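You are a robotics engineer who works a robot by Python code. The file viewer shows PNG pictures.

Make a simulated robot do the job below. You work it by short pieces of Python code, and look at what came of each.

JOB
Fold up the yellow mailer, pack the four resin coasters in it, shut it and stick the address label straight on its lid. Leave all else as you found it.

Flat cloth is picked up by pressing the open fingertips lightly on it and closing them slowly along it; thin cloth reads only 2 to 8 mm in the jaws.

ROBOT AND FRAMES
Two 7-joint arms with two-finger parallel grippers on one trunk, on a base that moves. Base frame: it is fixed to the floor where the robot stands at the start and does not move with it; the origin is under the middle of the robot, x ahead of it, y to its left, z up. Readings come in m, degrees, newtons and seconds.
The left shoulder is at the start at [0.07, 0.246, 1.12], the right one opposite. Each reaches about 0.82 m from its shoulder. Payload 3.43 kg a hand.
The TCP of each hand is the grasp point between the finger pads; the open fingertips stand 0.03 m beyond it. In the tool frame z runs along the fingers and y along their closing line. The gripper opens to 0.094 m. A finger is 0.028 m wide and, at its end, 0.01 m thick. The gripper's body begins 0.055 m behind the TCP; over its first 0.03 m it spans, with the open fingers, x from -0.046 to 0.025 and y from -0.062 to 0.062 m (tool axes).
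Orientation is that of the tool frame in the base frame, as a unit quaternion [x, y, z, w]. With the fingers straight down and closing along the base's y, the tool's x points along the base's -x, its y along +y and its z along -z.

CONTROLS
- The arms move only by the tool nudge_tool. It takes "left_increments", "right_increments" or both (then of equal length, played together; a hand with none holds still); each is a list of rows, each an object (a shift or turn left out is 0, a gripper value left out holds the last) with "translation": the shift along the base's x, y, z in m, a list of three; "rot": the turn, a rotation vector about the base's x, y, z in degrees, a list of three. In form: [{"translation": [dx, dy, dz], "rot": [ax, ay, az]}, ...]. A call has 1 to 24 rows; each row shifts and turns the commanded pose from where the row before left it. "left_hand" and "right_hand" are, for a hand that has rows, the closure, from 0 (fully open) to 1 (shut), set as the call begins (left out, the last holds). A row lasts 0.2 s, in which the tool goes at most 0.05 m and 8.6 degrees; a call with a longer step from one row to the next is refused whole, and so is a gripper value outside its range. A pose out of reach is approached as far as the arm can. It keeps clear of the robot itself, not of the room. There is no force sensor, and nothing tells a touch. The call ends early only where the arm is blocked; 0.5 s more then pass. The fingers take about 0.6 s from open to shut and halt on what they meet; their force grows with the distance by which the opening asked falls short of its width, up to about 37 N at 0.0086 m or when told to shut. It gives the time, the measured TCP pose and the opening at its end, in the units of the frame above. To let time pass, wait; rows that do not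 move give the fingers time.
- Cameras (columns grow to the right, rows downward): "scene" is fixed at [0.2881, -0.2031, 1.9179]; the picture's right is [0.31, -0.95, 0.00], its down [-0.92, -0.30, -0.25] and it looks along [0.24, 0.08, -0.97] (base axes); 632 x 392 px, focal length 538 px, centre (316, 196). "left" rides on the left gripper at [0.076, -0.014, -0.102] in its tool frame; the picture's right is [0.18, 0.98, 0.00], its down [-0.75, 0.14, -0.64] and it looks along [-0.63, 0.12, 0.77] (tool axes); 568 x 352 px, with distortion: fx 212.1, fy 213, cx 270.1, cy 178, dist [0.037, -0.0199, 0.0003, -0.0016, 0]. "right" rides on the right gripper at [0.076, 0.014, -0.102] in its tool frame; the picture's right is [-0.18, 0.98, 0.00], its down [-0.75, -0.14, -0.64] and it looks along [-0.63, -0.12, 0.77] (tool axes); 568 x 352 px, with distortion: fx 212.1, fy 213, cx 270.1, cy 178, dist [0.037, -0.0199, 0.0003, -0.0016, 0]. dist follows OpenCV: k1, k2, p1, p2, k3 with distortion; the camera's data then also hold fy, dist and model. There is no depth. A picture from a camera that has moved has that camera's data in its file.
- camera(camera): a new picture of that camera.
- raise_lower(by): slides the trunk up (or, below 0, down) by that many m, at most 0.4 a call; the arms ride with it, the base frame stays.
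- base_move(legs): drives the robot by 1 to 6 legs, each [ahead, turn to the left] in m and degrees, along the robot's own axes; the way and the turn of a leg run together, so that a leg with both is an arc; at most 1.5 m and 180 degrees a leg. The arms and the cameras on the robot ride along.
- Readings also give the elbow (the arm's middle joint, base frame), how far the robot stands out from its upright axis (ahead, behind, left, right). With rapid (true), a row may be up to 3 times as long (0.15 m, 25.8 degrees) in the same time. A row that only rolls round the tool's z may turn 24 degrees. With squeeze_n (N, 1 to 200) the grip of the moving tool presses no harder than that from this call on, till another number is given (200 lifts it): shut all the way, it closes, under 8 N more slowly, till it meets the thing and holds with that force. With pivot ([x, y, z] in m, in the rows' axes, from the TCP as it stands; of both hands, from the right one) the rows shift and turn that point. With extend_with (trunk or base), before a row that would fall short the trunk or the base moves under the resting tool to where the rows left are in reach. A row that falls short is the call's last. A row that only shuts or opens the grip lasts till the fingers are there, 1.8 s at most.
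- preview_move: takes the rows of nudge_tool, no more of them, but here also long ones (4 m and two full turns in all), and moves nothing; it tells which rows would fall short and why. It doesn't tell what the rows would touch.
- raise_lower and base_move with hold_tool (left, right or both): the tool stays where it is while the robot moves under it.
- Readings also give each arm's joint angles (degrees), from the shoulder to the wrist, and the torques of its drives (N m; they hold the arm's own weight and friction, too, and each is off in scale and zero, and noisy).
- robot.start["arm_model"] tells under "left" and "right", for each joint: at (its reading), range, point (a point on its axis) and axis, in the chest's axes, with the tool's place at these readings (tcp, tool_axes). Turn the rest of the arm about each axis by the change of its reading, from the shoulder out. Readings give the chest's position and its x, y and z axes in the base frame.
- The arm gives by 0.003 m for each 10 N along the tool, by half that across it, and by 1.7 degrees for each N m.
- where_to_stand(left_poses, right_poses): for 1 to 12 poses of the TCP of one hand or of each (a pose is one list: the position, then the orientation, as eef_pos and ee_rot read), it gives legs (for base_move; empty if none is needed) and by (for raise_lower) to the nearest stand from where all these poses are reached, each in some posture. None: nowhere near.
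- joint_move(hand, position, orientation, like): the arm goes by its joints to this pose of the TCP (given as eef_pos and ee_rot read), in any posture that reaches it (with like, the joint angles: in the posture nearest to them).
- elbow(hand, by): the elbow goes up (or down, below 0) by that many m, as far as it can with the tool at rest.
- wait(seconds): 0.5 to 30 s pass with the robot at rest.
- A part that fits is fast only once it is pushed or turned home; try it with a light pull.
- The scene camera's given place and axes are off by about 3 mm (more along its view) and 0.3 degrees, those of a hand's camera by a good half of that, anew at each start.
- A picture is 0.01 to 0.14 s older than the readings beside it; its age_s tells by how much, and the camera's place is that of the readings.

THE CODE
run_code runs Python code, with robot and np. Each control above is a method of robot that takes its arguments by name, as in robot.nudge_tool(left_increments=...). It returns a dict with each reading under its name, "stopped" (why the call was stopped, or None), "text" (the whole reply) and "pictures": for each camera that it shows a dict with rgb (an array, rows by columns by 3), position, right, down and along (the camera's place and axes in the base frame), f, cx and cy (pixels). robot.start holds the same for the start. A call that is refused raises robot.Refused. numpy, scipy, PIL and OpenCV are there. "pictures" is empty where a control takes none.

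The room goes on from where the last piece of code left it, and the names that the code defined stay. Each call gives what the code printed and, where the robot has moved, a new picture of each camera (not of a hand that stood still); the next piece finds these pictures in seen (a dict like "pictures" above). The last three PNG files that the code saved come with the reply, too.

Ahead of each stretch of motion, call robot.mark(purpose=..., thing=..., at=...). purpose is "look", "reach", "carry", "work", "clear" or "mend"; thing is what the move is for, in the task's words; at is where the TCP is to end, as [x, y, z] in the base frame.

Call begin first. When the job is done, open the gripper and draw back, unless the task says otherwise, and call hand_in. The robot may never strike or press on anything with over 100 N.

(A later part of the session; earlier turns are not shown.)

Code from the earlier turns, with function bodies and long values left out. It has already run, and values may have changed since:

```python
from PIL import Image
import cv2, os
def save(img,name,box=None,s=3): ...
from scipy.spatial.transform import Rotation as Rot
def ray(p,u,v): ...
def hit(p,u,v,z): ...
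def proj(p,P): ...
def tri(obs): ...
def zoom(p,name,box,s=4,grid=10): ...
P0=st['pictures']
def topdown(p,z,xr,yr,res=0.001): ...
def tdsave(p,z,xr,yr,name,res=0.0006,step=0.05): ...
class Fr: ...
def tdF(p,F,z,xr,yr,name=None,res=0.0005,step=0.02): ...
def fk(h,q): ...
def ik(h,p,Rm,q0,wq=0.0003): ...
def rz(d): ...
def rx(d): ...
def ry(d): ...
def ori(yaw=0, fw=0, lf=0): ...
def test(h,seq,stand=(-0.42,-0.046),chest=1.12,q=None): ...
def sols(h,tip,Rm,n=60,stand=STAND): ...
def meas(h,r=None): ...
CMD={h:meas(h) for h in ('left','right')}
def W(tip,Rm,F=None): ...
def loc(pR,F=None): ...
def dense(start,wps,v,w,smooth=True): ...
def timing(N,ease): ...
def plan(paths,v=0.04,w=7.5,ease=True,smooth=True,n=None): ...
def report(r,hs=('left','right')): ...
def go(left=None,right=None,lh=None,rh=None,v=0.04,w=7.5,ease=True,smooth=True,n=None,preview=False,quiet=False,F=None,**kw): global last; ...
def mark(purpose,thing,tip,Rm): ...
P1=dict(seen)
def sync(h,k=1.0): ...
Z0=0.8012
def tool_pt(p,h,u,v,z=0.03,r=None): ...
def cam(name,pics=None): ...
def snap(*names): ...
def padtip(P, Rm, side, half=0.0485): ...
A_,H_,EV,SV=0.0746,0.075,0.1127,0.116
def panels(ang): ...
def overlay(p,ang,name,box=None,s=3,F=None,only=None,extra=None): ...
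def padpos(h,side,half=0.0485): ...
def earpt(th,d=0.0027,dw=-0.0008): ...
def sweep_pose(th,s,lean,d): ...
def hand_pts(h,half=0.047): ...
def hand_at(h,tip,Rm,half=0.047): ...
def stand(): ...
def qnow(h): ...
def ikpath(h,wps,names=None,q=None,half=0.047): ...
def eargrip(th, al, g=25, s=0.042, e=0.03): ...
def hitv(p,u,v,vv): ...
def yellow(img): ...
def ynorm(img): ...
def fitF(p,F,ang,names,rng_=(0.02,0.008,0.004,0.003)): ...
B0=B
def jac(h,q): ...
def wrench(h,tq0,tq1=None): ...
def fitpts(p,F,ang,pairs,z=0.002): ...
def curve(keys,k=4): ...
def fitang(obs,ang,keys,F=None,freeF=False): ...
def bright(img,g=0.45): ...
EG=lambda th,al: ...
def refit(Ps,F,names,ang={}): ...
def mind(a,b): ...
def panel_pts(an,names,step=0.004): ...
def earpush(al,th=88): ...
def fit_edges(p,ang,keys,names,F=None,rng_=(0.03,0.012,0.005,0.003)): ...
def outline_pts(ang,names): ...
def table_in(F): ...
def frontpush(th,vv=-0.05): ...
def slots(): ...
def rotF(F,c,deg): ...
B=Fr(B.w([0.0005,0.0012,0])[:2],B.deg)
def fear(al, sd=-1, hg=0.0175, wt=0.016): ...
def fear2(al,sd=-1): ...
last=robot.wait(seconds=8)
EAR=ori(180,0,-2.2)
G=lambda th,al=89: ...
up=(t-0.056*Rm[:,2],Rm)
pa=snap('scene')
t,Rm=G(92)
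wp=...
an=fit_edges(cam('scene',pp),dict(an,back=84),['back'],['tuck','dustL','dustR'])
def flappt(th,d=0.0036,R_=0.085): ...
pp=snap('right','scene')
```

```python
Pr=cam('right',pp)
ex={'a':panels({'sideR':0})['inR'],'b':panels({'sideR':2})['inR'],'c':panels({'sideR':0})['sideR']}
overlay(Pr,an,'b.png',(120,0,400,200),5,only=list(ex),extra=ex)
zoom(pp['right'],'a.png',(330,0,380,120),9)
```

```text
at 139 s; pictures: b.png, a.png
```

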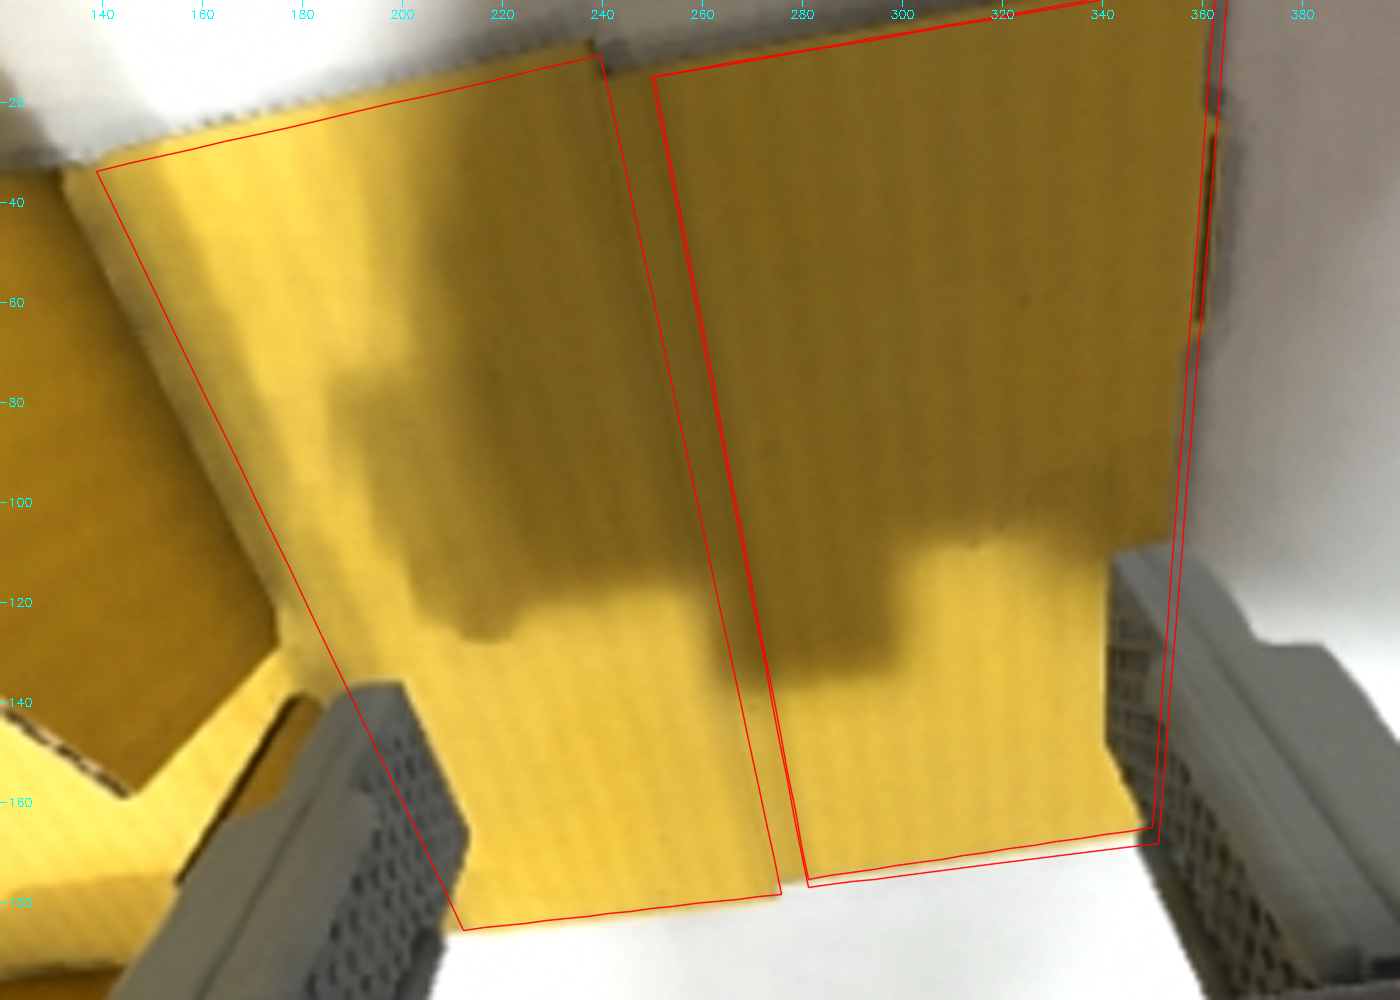

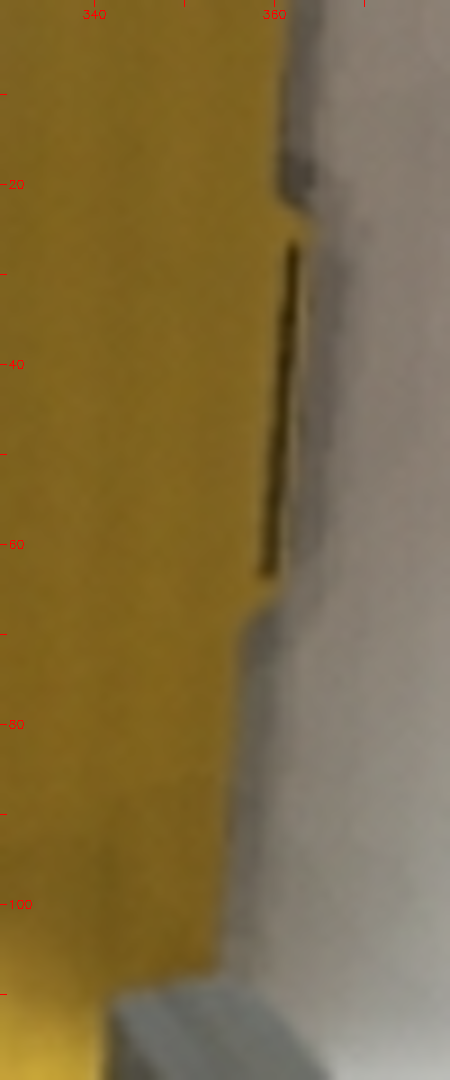

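```python
import inspect
S=snap('scene','left','right')
overlay(cam('scene',S),an,'a.png',box=(60,40,460,340),s=3)
overlay(cam('right',S),an,'b.png',s=2)
overlay(cam('left',S),an,'c.png',s=2)
report(last)
```

```text
left tip [ 15.2 103.7   2.4] meas-cmd [0.1 0.6 7.4] rot [ 0.2 -0.6  0.6] open 0.0941 q [139.   4.  14. 121. -23. -28.  46.] tq [5.81, 0.21, 2.13, -0.33, -0.04, -0.14, -0.2]
right tip [   0.6 -203.5   50.5] meas-cmd [ 0.6 -0.1 -0.5] rot [ 0.1 -0.2  0.2] open 0.0937 q [ 78.  49.  94. 120.  48. 106.  32.] tq [12.88, 0.12, 8.74, 0.73, 0.04, -0.07, 0.09]
at 139 s; pictures: a.png, b.png, c.png
```

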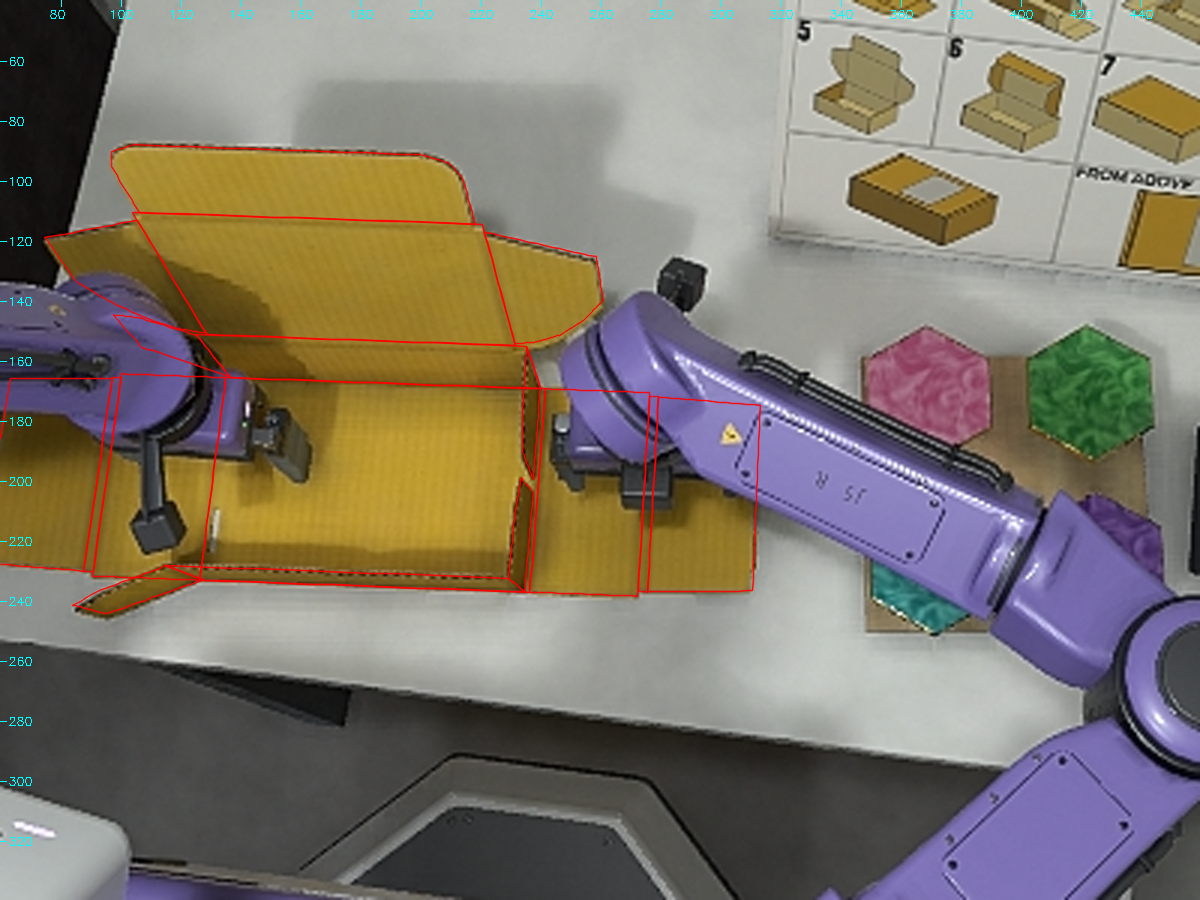

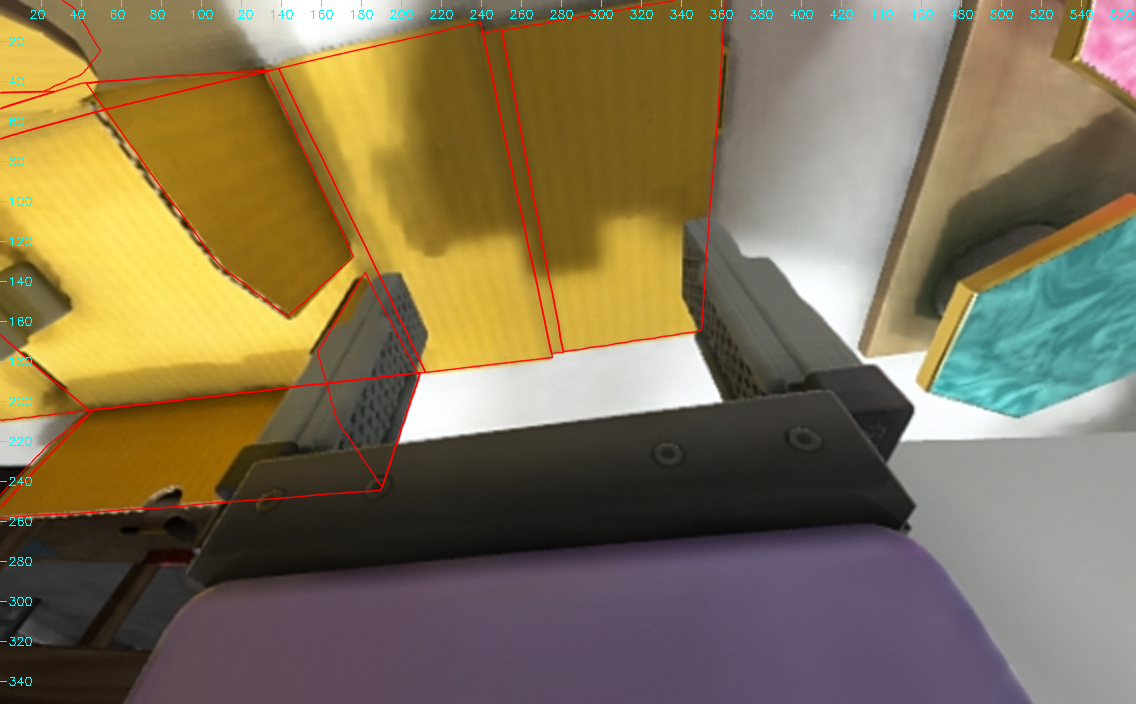

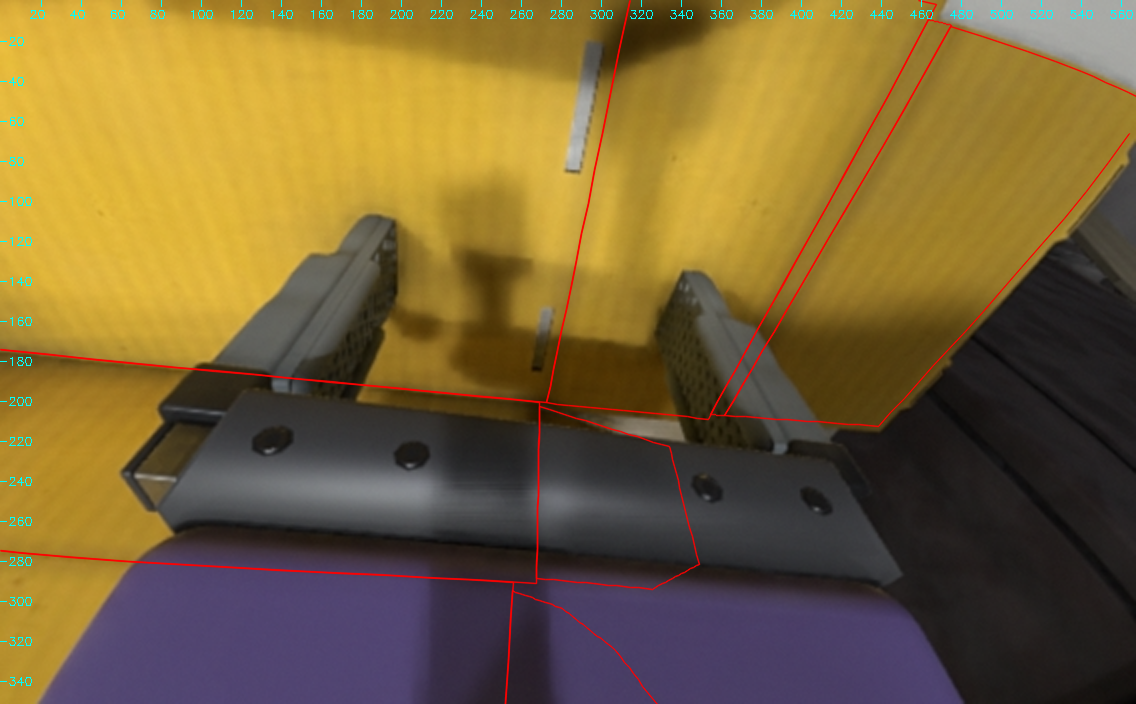

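```python
print([ (j['range']) for j in robot.start['arm_model']['left']['joints']] if 'joints' in robot.start['arm_model']['left'] else robot.start['arm_model']['left'])
zoom(S['left'],'a.png',(100,90,230,220),s=8)
zoom(S['left'],'b.png',(320,120,450,250),s=8)
Image.fromarray(cv2.resize(S['scene']['rgb'],None,fx=2,fy=2,interpolation=cv2.INTER_CUBIC)).save('c.png')
fu,fv=table_in(B); print('table front u at v',[ (v,round(float(fu(v)),3)) for v in (-0.27,0,0.25)],'left v at u',[(u,round(float(fv(u)),4)) for u in (-0.07,0,0.07)])
print(B.l(B0.c),B0.deg,B.deg)
```

```text
{'at': [140.9, -4.59, 33.01, 71.03, 7.99, -87.65, 59.84], 'range': [[-66.0, 170.0], [-23.0, 147.0], [-147.0, 147.0], [2.0, 144.0], [-164.0, 164.0], [-164.0, 164.0], [-172.0, 172.0]], 'point': [[0.0699, 0.1773, 0.0], [0.0699, 0.2465, 0.0], [0.1245, 0.2396, 0.0672], [0.2704, 0.2073, 0.2074], [0.367, 0.1525, 0.2045], [0.5475, 0.0298, 0.1407], [0.5475, 0.0297, 0.0857]], 'axis': [[0.0, -1.0, 0.0002], [-0.7762, 0.0001, 0.6305], [-0.6285, 0.0798, -0.7737], [0.4651, 0.8358, -0.2916], [-0.7938, 0.5396, 0.2804], [-0.7488, -0.4347, 0.5004], [-0.0002, 0.0008, 1.0]], 'slides': [False, False, False, False, False, False, False], 'tcp': [0.5475, 0.0296, -0.0493], 'tool_axes': [[-1.0, 0.0, -0.0002], [0.0, 1.0, -0.0008], [0.0002, -0.0008, -1.0]]}
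table front u at v [(-0.27, -0.166), (0, -0.142), (0.25, -0.121)] left v at u [(-0.07, 0.2684), (0, 0.2623), (0.07, 0.2563)]
[ 0.0393 -0.0244  0.    ] 10.85 15.802214218614287
at 139 s; pictures: a.png, b.png, c.png
```

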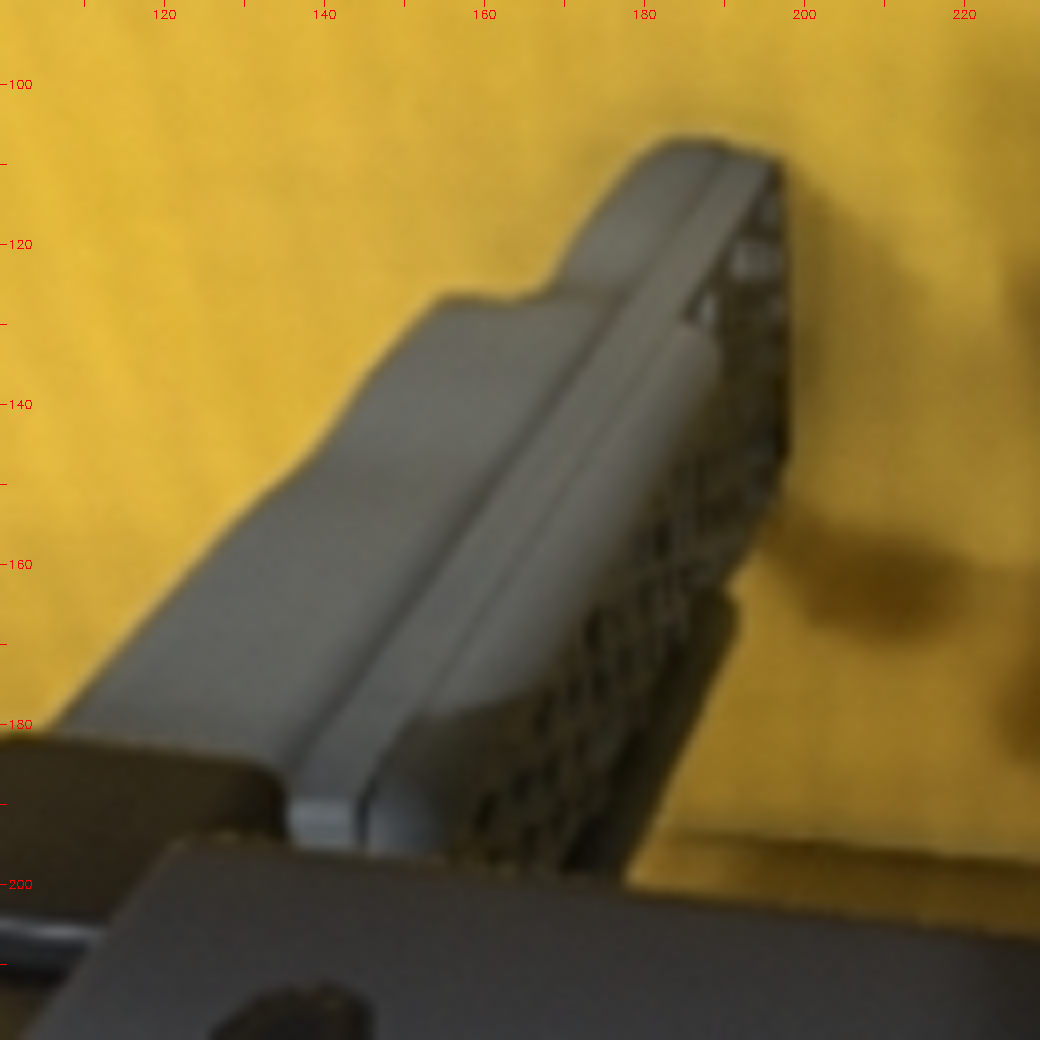

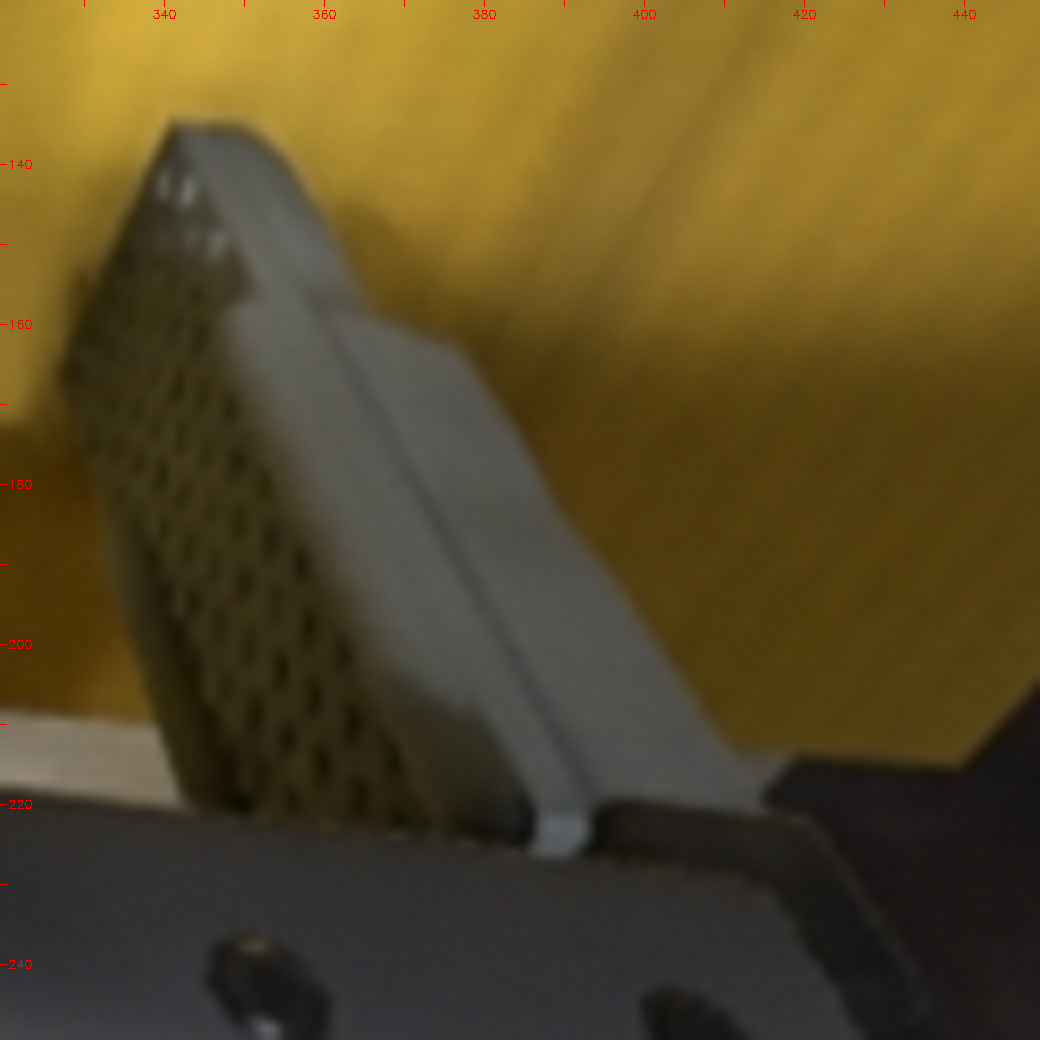

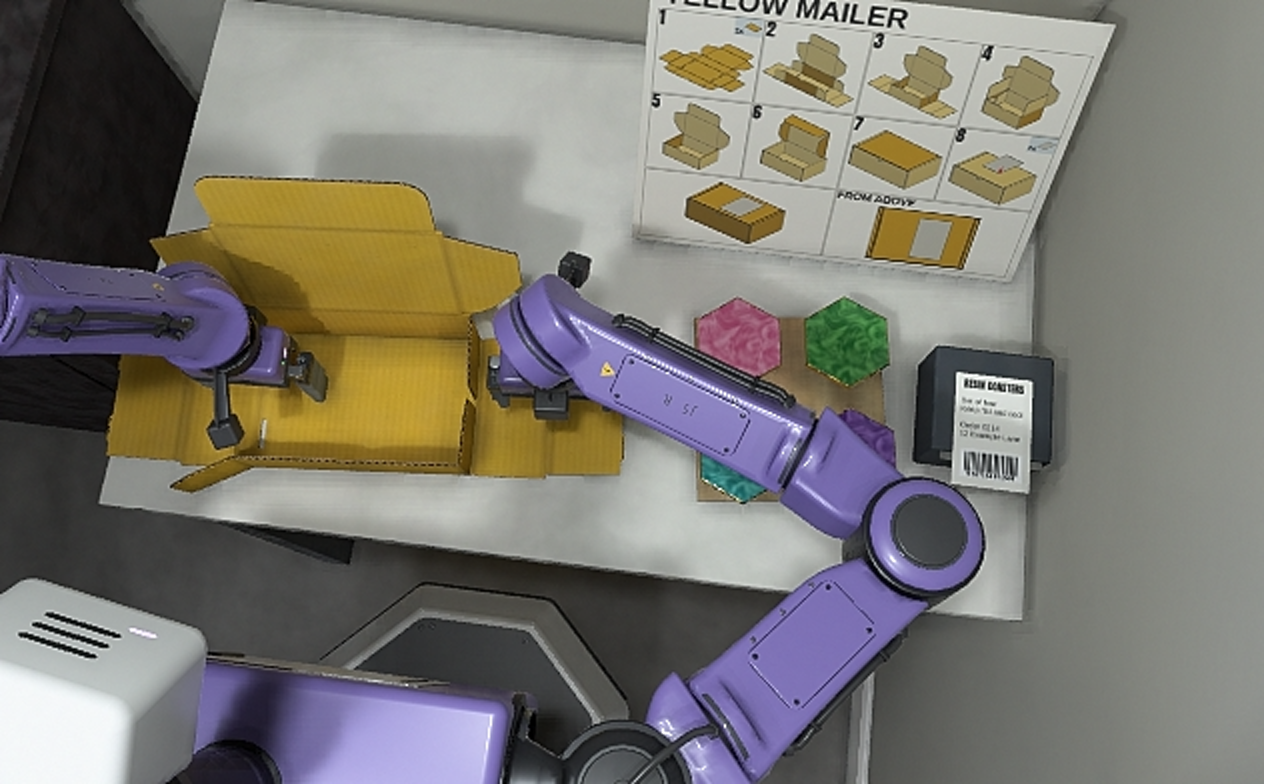

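```python
p=cam('left',S); pm,Rm=meas('left')
def tool(p,uv,x=0.014,pm=pm,Rm=Rm):
    o,d=ray(p,*uv); o=Rm.T@(o-pm); d=Rm.T@d
    return (o+d*(x-o[0])/d[0])*1000
for uv in [(196.5,109),(190,107.5),(184,106.5),(179,109),(173,116),(168,125),(163,127),(155,126),(146,136),(139,146),(107,180),(185,130),(189,133),(145,189),(136,189)]:
    print(uv,tool(p,uv).round(1))
for uv in [(341,134.5),(349,135),(355,140),(365,158),(377,163),(390,183),(411,214),(351,157),(348,158.5),(386,221),(393,221)]:
    print(uv,tool(p,uv).round(1))
ps=cam('scene',S)
for uv in [(0,118),(20,75),(50,10)]:
    print(uv,[ (B.l(hit(ps,uv[0],uv[1],Z0+z))-[0,0,Z0]).round(3) for z in (0.125,)])
Image.fromarray(bright(S['scene']['rgb']) if callable(bright) and len(inspect.signature(bright).parameters)>=1 else S['scene']['rgb']).save('a.png') if False else None
g=(np.clip((S['scene']['rgb']/255.)**0.45,0,1)*255).astype(np.uint8); zoom(g,'a.png',(0,0,160,260),s=4,grid=10)
g=(np.clip((S['left']['rgb']/255.)**0.5,0,1)*255).astype(np.uint8); zoom(g,'b.png',(380,0,568,352),s=3,grid=10)
```

```text
(196.5, 109) [ 14.  -49.9  32. ]
(190, 107.5) [ 14.  -54.1  32.5]
(184, 106.5) [ 14.  -57.8  32.4]
(179, 109) [ 14.  -59.4  27.5]
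(173, 116) [ 14.  -59.5  17. ]
(168, 125) [ 14.  -58.3   5.7]
(163, 127) [ 14.  -59.8   2.8]
(155, 126) [ 14.  -63.8   2.4]
(146, 136) [ 14.  -63.7  -8.4]
(139, 146) [ 14.  -62.9 -17.6]
(107, 180) [ 14.  -63.3 -41.9]
(185, 130) [ 14.  -48.7   3.4]
(189, 133) [ 14.  -45.9   1. ]
(145, 189) [ 14.  -49.1 -44.1]
(136, 189) [ 14.  -52.  -44.6]
(341, 134.5) [14.  49.8 31.7]
(349, 135) [14.  56.2 33.1]
(355, 140) [14.  58.7 26.8]
(365, 158) [14.  58.1  4.8]
(377, 163) [14.  64.4  1.1]
(390, 183) [ 14.   64.3 -17.1]
(411, 214) [ 14.   64.6 -38.5]
(351, 157) [14.  48.5  3.3]
(348, 158.5) [14.  45.9  1.1]
(386, 221) [ 14.   49.4 -44.8]
(393, 221) [ 14.   52.9 -44.3]
(0, 118) [array([0.124, 0.349, 0.125])]
(20, 75) [array([0.219, 0.326, 0.125])]
(50, 10) [array([0.369, 0.29 , 0.125])]
at 139 s; pictures: a.png, b.png
```

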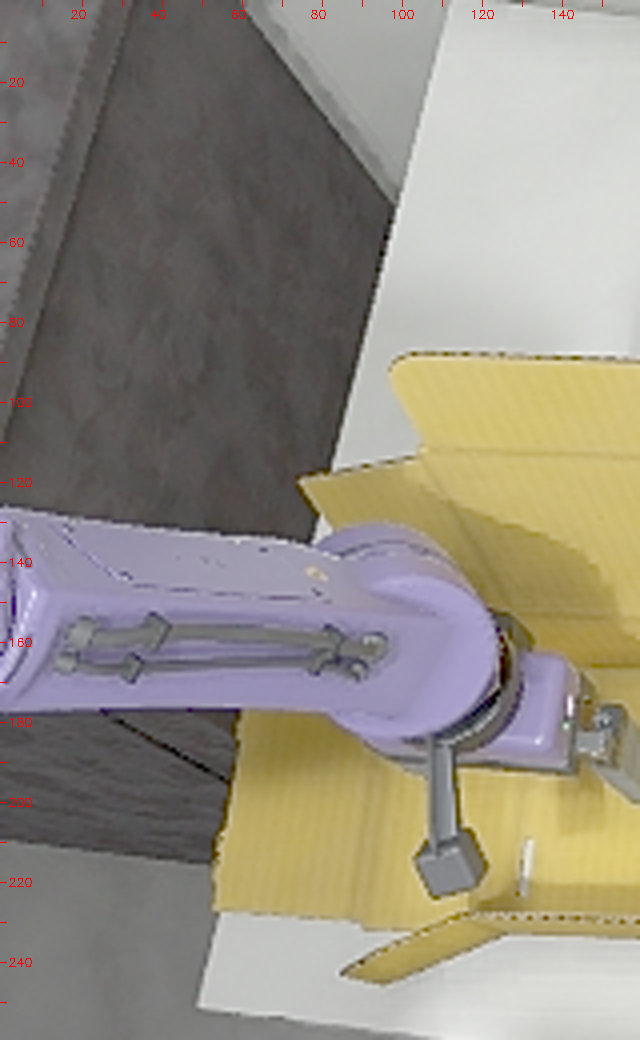

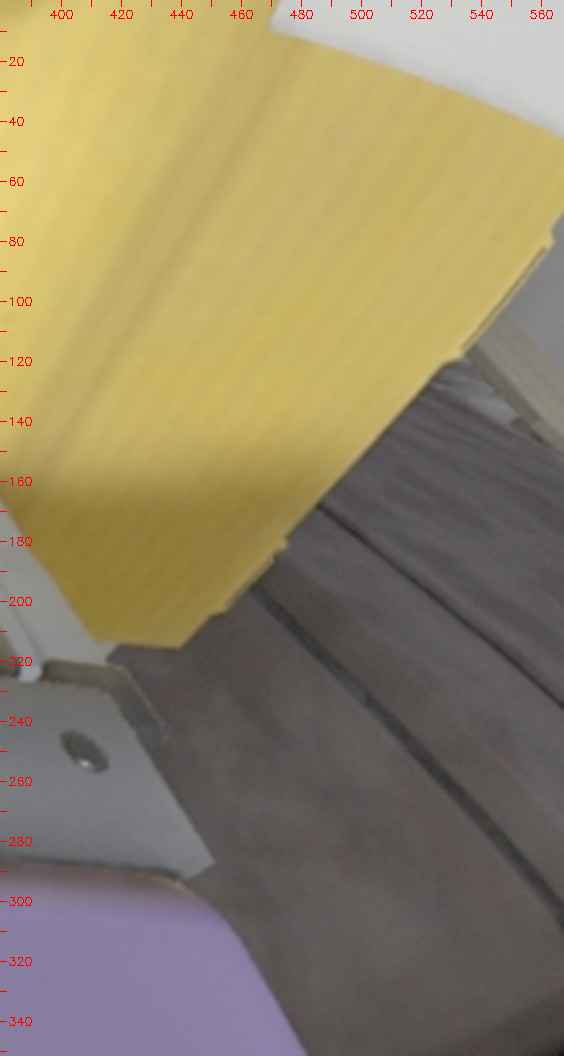

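```python
pl_=cam('left',S); ps=cam('scene',S)
def planeof(p,a,b):
    o,d1=ray(p,*a); _,d2=ray(p,*b); n=np.cross(d1,d2); n/=np.linalg.norm(n); return n,n@o
# vertical lines: horizontal bearing from each camera
for nm,p,pts in (('scene',ps,[(25,177),(56,194.5)]),('left a',pl_,[(466,195),(567,308)]),('left b',pl_,[(487,168),(567,235)]),('left c',pl_,[(540,125),(567,150)])):
    o=B.l(p['position'])-[0,0,Z0]
    for uv in pts:
        _,d=ray(p,*uv); d=B.R.T@d
        print(nm,uv,'o',o.round(3),'du/dv',round(d[0]/d[1],3),'at v=.37',(o+d*(0.37-o[1])/d[1]).round(3))
for uv in [(0,209),(54,215),(60,0),(98,50)]:
    print('floor',uv,(B.l(hit(ps,uv[0],uv[1],0.0))).round(3),(B.l(hit(ps,uv[0],uv[1],0.08))).round(3))
for uv in [(3,108),(33,0),(0,88),(24,0)]:
    print('top',uv,[(B.l(hit(ps,uv[0],uv[1],Z0+z))-[0,0,Z0]).round(3) for z in (0.09,0.125)])
for nm,P_ in (('P0',P0),('P1',P1)):
    print(nm,list(P_.keys()))
g=(np.clip((P1['scene']['rgb']/255.)**0.45,0,1)*255).astype(np.uint8); zoom(g,'a.png',(0,0,200,300),s=3,grid=10)
g=(np.clip((P0['left']['rgb']/255.)**0.5,0,1)*255).astype(np.uint8); zoom(g,'b.png',(0,0,568,352),s=2,grid=20)
```

```text
scene (25, 177) o [-0.272 -0.291  1.117] du/dv 0.486 at v=.37 [ 0.049  0.37  -0.034]
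scene (56, 194.5) o [-0.272 -0.291  1.117] du/dv 0.485 at v=.37 [ 0.048  0.37  -0.182]
left a (466, 195) o [-0.059  0.094  0.138] du/dv 0.55 at v=.37 [ 0.093  0.37  -0.064]
left a (567, 308) o [-0.059  0.094  0.138] du/dv 0.565 at v=.37 [0.097 0.37  0.072]
left b (487, 168) o [-0.059  0.094  0.138] du/dv 0.405 at v=.37 [ 0.053  0.37  -0.068]
left b (567, 235) o [-0.059  0.094  0.138] du/dv 0.411 at v=.37 [0.055 0.37  0.028]
left c (540, 125) o [-0.059  0.094  0.138] du/dv 0.186 at v=.37 [-0.007  0.37  -0.057]
left c (567, 150) o [-0.059  0.094  0.138] du/dv 0.213 at v=.37 [ 0.     0.37  -0.023]
floor (0, 209) [0.139 0.881 0.   ] [0.122 0.832 0.08 ]
floor (54, 215) [0.124 0.68  0.   ] [0.107 0.64  0.08 ]
floor (60, 0) [ 1.016  0.799 -0.   ] [0.963 0.754 0.08 ]
floor (98, 50) [0.796 0.613 0.   ] [0.752 0.575 0.08 ]
top (3, 108) [array([0.16, 0.37, 0.09]), array([0.146, 0.347, 0.125])]
top (33, 0) [array([0.415, 0.351, 0.09 ]), array([0.392, 0.33 , 0.125])]
top (0, 88) [array([0.205, 0.384, 0.09 ]), array([0.189, 0.361, 0.125])]
top (24, 0) [array([0.415, 0.371, 0.09 ]), array([0.391, 0.348, 0.125])]
P0 ['scene', 'right', 'left']
P1 ['scene', 'right', 'left']
at 139 s; pictures: a.png, b.png
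```

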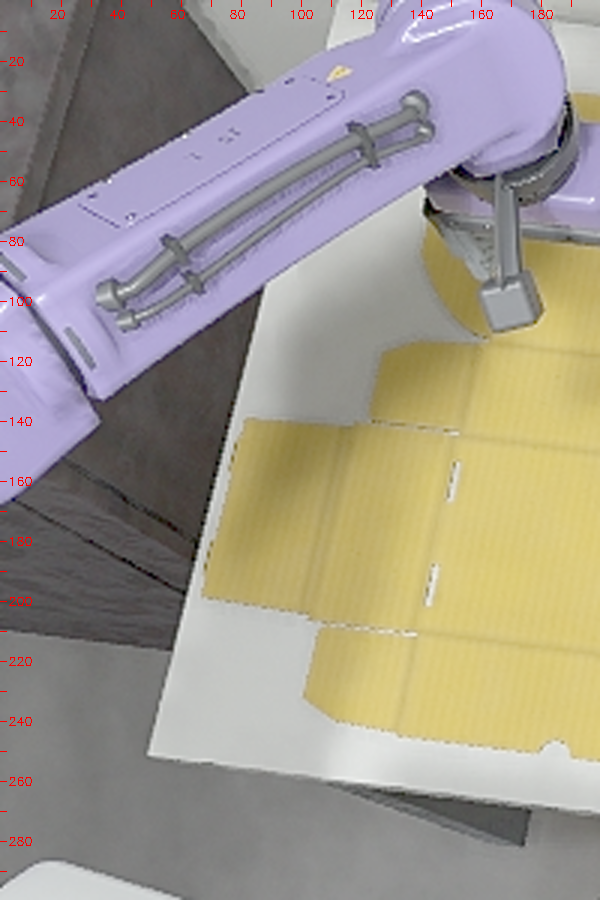

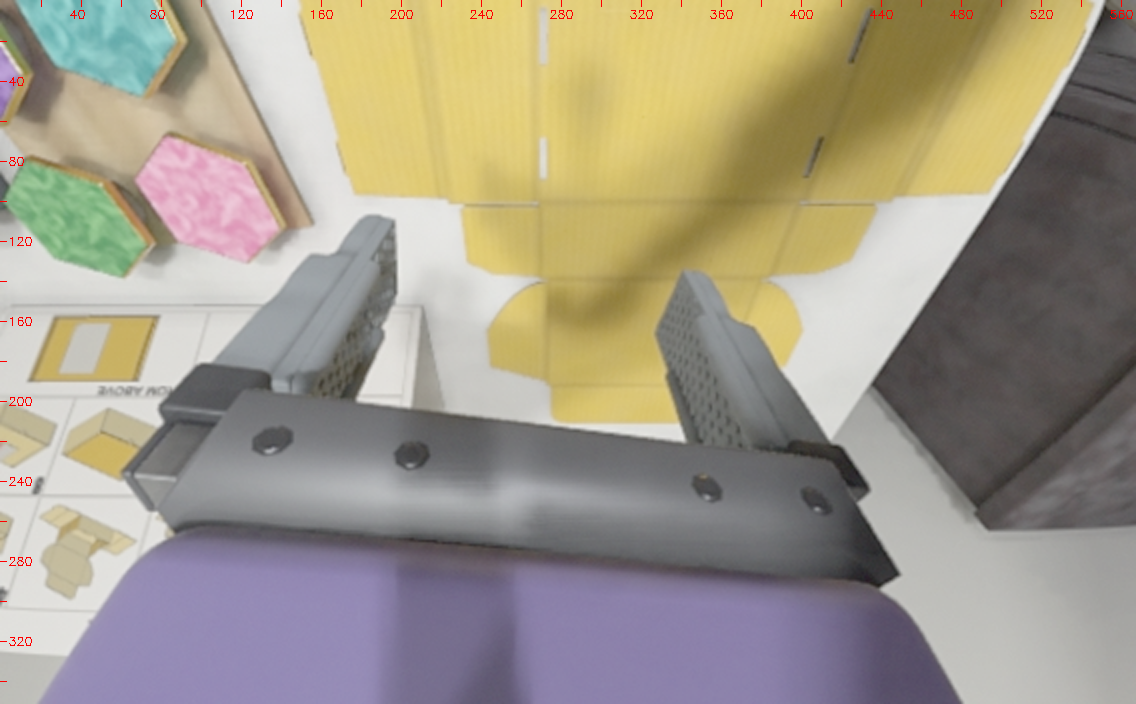

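```python
def densewp(h,wps,start=None,k=6):
    cur=start or loc(CMD[h]); out=[]
    for t,Rm in wps:
        t=np.array(t,float); dR=Rot.from_matrix(Rm@cur[1].T).as_rotvec()
        for s in np.linspace(0,1,k+1)[1:]: out.append((cur[0]+(t-cur[0])*s,Rot.from_rotvec(dR*s).as_matrix()@cur[1]))
        cur=(t,Rm)
    return out
HOLD_R=((0.0,-0.022,-0.0008),ori(90,0,-15))
wr=[((-0.003,-0.19,0.085),ori(150,0,-6)),((-0.002,-0.135,0.105),ori(110,0,-12)),((0,-0.07,0.085),ori(92,0,-15)),((0,-0.03,0.04),HOLD_R[1]),((0,-0.022,0.012),HOLD_R[1])]
obs=panel_pts(an,['front','back','lid','tuck','dustR','dustL','frontR','backR'])
LH=hand_at('left',*loc(CMD['left']))
print([round(mind(obs,hand_at('right',t,Rm))*1000) for t,Rm in densewp('right',wr,k=4)])
print('to left hand',round(mind(LH,hand_at('right',*HOLD_R))*1000))
ikpath('right',wr+[HOLD_R])
def peg(al,end=+1,r=None,h=None,lean=None,back=0.0,half=0.0487):
    # left hand, inner finger as a peg on a left ear (end=+1 back ear, -1 front ear)
    a=np.radians(al); d=np.array([-end*np.sin(a),np.cos(a),0]); n=np.array([end*np.cos(a),np.sin(a),0])
    if end>0:
        h=h or np.interp(al,[0,30,80,148],[0.044,0.040,0.022,0.016]); lean=np.interp(al,[0,30,80],[17,14,4]) if lean is None else lean
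    else:
        h=h or 0.017; lean=4 if lean is None else lean
    Hn=np.array([end*(A_+0.001+h*0.07),EV,h])
    if al<=90: r=r or np.interp(al,[-25,0,40,90],[0.050,0.050,0.055,0.062]); off=np.array([end*0.014,0.005 if al>=0 else 0.005+0.01*np.tan(a)*0,0])
    else: r=r or np.interp(al,[90,148],[0.034,0.047]); off=np.array([-end*0.014,0.005,0])
    c=Hn+r*d+(0.001+back)*n+off
    if al<0: c=c+np.array([end*0.01*np.tan(-a),0,0])
    Rm=ori(0,0,lean)
    return c+(half+0.005)*Rm[:,1],Rm
pb=[peg(-17,back=0.006)]+[peg(a) for a in (-10,5,20,40,60,78,90,102,115,128,139,147)]
t0,R0_=pb[0]
ap=[((0.0135,0.125,0.022),ori(0,0,4)),((0.04,0.22,0.03),ori(0,0,12)),((0.085,0.255,0.03),ori(0,0,17)),((t0[0]+0.002,0.246,0.03),ori(0,0,17))]
obs2=panel_pts(an,['back','lid','tuck','dustL','front'])
print('dust clr',[round(mind(obs2,hand_at('left',t,Rm))*1000) for t,Rm in densewp('left',ap+pb,k=2)])
print('ear clr',[round(mind(panel_pts(an,['backL']),hand_at('left',t,Rm))*1000) for t,Rm in densewp('left',ap+pb[:1],k=3)])
print('to right',[round(mind(hand_at('right',*HOLD_R),hand_at('left',t,Rm))*1000) for t,Rm in pb[-3:]])
ikpath('left',ap+pb[::3])
```

```text
[28, 27, 28, 31, 27, 28, 29, 28, 25, 19, 13, 21, 19, 16, 14, 13, 13, 12, 12, 12]
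to left hand 39
0 [ 76.  49. 102. 121.  50. 110.  60.] err 0.0 elbow [-0.17 -0.5   0.27] wrist [-0.003 -0.213  0.304] low [-0.019 -0.246  0.079]
1 [ 69.  41. 111. 119.  47. 113. 102.] err 0.0 elbow [-0.15 -0.47  0.24] wrist [-0.002 -0.181  0.32 ] low [-0.051 -0.167  0.098]
2 [ 64.  29. 112. 114.  40. 112. 124.] err 0.0 elbow [-0.12 -0.43  0.21] wrist [ 0.    -0.127  0.298] low [-0.056 -0.085  0.081]
3 [ 60.  23. 108. 109.  35. 108. 129.] err 0.0 elbow [-0.12 -0.39  0.19] wrist [ 0.    -0.087  0.253] low [ 0.047 -0.044  0.036]
4 [ 57.  21. 107. 106.  33. 105. 130.] err 0.0 elbow [-0.12 -0.39  0.17] wrist [ 0.    -0.079  0.225] low [ 0.047 -0.036  0.008]
5 [ 56.  21. 106. 106.  32. 104. 130.] err 0.0 elbow [-0.13 -0.39  0.17] wrist [ 0.    -0.079  0.212] low [ 0.052 -0.036 -0.004]
dust clr [23, 27, 16, 12, 30, 48, 44, 41, 27, 13, 13, 14, 14, 15, 14, 13, 9, 8, 2, 3, 5, 9, 10, 12, 13, 14, 14, 13, 13, 11, 9, 7, 5, 4]
ear clr [23, 32, 43, 41, 37, 38, 28, 17, 21, 18, 16, 13, 5, 4, 5]
to right [86, 78, 73]
0 [144.  11.  11. 126. -24. -26.  43.] err 0.0 elbow [-0.12  0.24  0.53] wrist [0.014 0.14  0.241] low [0.028 0.182 0.018]
1 [149.  35.  -2. 120. -26. -36.  25.] err 0.0 elbow [-0.15  0.36  0.51] wrist [0.04  0.266 0.245] low [0.054 0.276 0.018]
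2 [144.  45.   1. 107. -20. -47.  18.] err 0.0 elbow [-0.15  0.4   0.47] wrist [0.085 0.319 0.24 ] low [0.099 0.31  0.013]
3 [137.  43.   7.  99. -17. -50.  18.] err 0.0 elbow [-0.13  0.38  0.46] wrist [0.119 0.31  0.24 ] low [0.133 0.301 0.013]
4 [136.  39.   9. 101. -17. -47.  20.] err 0.0 elbow [-0.12  0.37  0.46] wrist [0.117 0.279 0.239] low [0.131 0.269 0.012]
5 [143.  38.   3. 112. -21. -41.  21.] err 0.0 elbow [-0.14  0.37  0.48] wrist [0.075 0.276 0.24 ] low [0.089 0.274 0.013]
6 [145.  18.   3. 123. -23. -28.  32.] err 0.0 elbow [-0.12  0.28  0.53] wrist [0.032 0.202 0.238] low [0.046 0.242 0.014]
7 [143.  14.   6. 123. -22. -26.  35.] err 0.0 elbow [-0.11  0.25  0.53] wrist [0.027 0.171 0.235] low [0.041 0.212 0.011]
8 [141.  11.   9. 121. -20. -27.  37.] err 0.0 elbow [-0.11  0.24  0.52] wrist [0.036 0.148 0.232] low [0.05  0.189 0.008]
at 139 s; pictures: none, as the robot has not moved
```

```python
mark('reach','hold down the yellow mailer floor',*HOLD_R)
r=go(right=wr+[((0,-0.022,0.004),HOLD_R[1]),HOLD_R],v=0.035)
```

```text
right tip [  1.7 -21.3   5.4] meas-cmd [1.7 0.7 6.2] rot [ 0.1 -0.1  0. ] open 0.0939 q [ 58.  21. 105. 105.  34. 103. 130.] tq [7.76, 0.02, 2.94, 1.78, 0.19, 0.2, -0.01]
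at 142 s; pictures: scene, right
```

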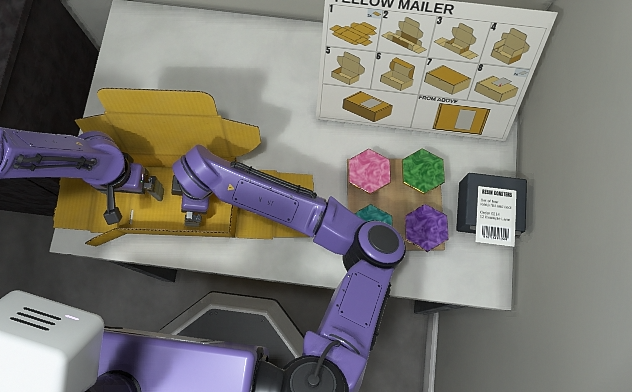

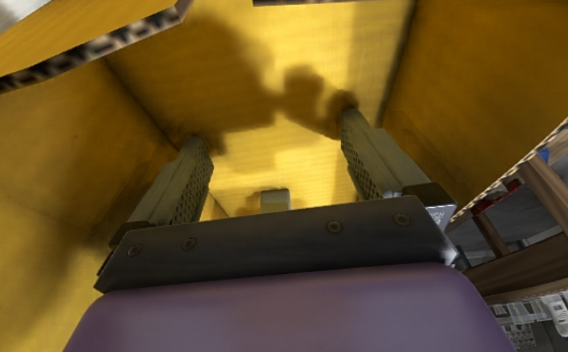

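```python
def peg(al,end=+1,back=0.0,half=0.0487):
    a=np.radians(al); d=np.array([-end*np.sin(a),np.cos(a),0]); n=np.array([end*np.cos(a),np.sin(a),0]); fw=0
    if end>0:
        h=np.interp(al,[0,40,70,100,148],[0.044,0.041,0.032,0.020,0.016]); lean=np.interp(al,[0,40,70,100],[18,16,11,4]); fw=np.interp(al,[100,148],[0,-3])
    else: h=0.017; lean=4
    Hn=np.array([end*(A_+0.001+h*0.07),EV,h])
    if al<=90: r=np.interp(al,[-25,0,40,90],[0.052,0.051,0.056,0.062]); off=np.array([end*0.014,0.005,0])
    else: r=np.interp(al,[90,148],[0.034,0.047]); off=np.array([-end*0.014,0.005,0])
    c=Hn+r*d+(0.001+back)*n+off
    if al<0: c=c+np.array([end*0.015*np.tan(-a),0,0])
    Rm=ori(0,fw,lean)
    return c+(half+0.005)*Rm[:,1],Rm
pb=[peg(-17,back=0.007)]+[peg(a) for a in (-10,5,20,40,60,78,90,102,115,128,139,147)]
t0,R0_=pb[0]
ap=[((0.0135,0.108,0.012),ori(0,0,1)),((0.018,0.15,0.026),ori(0,0,6)),((0.045,0.225,0.03),ori(0,0,13)),((0.09,0.256,0.03),ori(0,0,18)),((t0[0]+0.002,0.244,0.029),ori(0,0,18))]
print('dust clr',[round(mind(obs2,hand_at('left',t,Rm))*1000) for t,Rm in densewp('left',ap+pb,k=2)])
mark('reach','left back ear of the yellow mailer',*pb[0])
r=go(left=ap+pb[:1],v=0.03)
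S=snap('scene','left'); overlay(cam('scene',S),an,'a.png',box=(40,70,280,270),s=4); overlay(cam('left',S),an,'b.png',s=2)
```

```text
dust clr [21, 25, 25, 24, 12, 16, 33, 50, 45, 42, 29, 15, 16, 16, 17, 17, 17, 16, 14, 13, 3, 3, 6, 10, 11, 12, 13, 14, 14, 15, 15, 14, 13, 11, 9, 8]
left tip [117.1 213.8  27.9] meas-cmd [-2.9 -2.1  0.5] rot [ 0.2 -0.2 -0.1] open 0.0941 q [136.  41.  10. 102. -18. -47.  21.] tq [12.36, -6.17, 6.29, -3.83, 0.19, -0.19, -0.13]
at 145 s; pictures: scene, left, a.png, b.png
```

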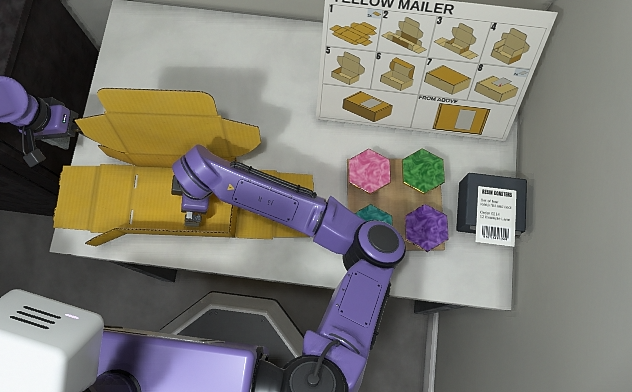

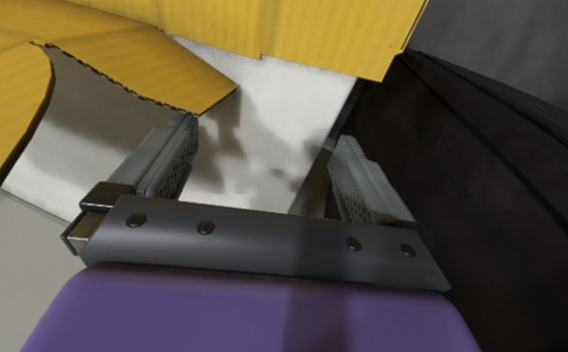

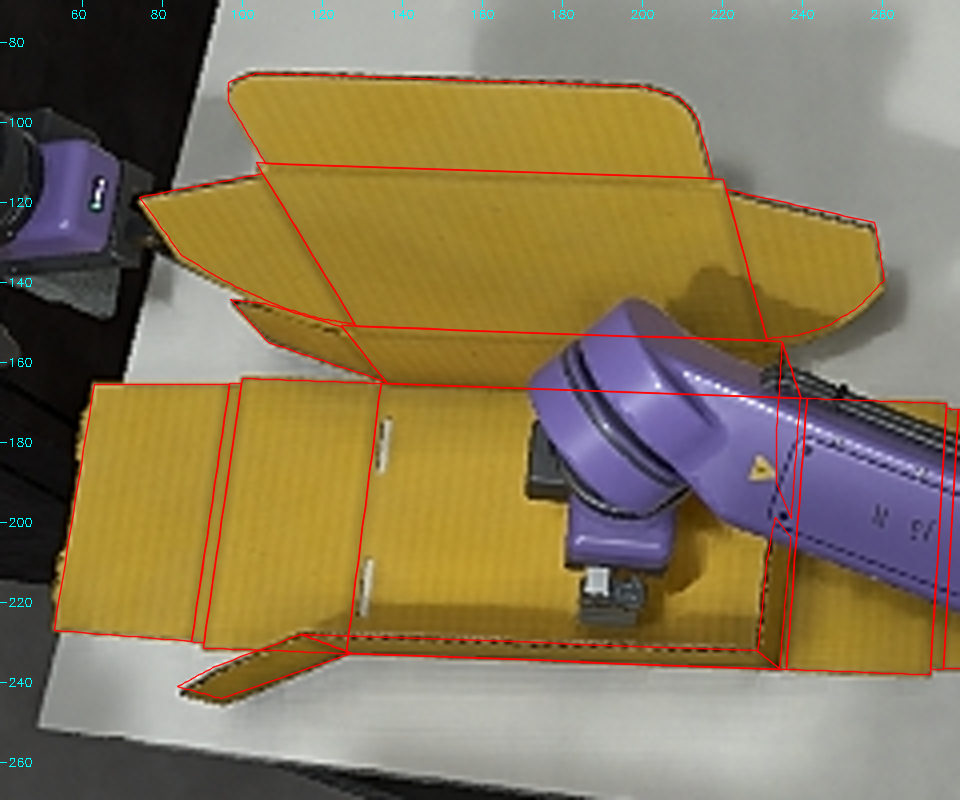

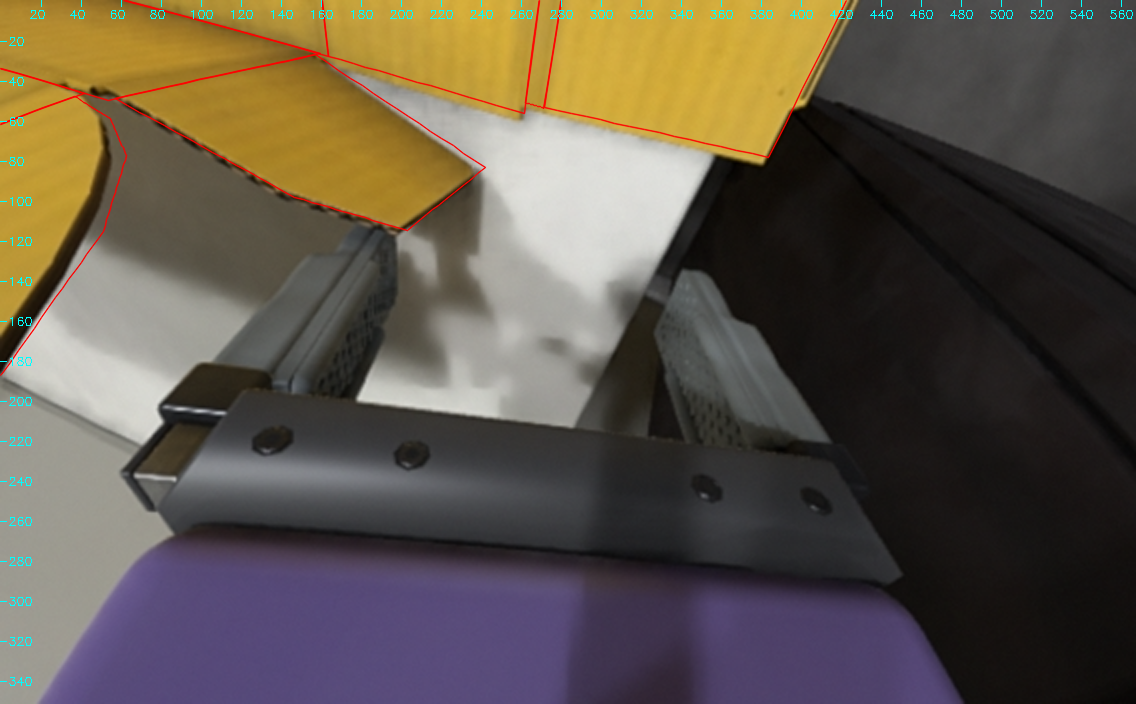

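```python
mark('work','fold in the left back ear',*pb[-1])
r=go(left=pb[1:],v=0.02)
S=snap('scene','left'); an['backL']=147; overlay(cam('scene',S),an,'a.png',box=(40,70,280,270),s=4); overlay(cam('left',S),an,'b.png',s=2)
```

```text
left tip [ 34.4 131.9  12.7] meas-cmd [-2.2 -0.7  0.4] rot [0.1 0.1 0.2] open 0.094 q [142.  10.   9. 123. -25. -22.  41.] tq [11.23, -0.2, 2.79, -3.94, -0.02, -0.1, -0.08]
at 148 s; pictures: scene, left, a.png, b.png
```

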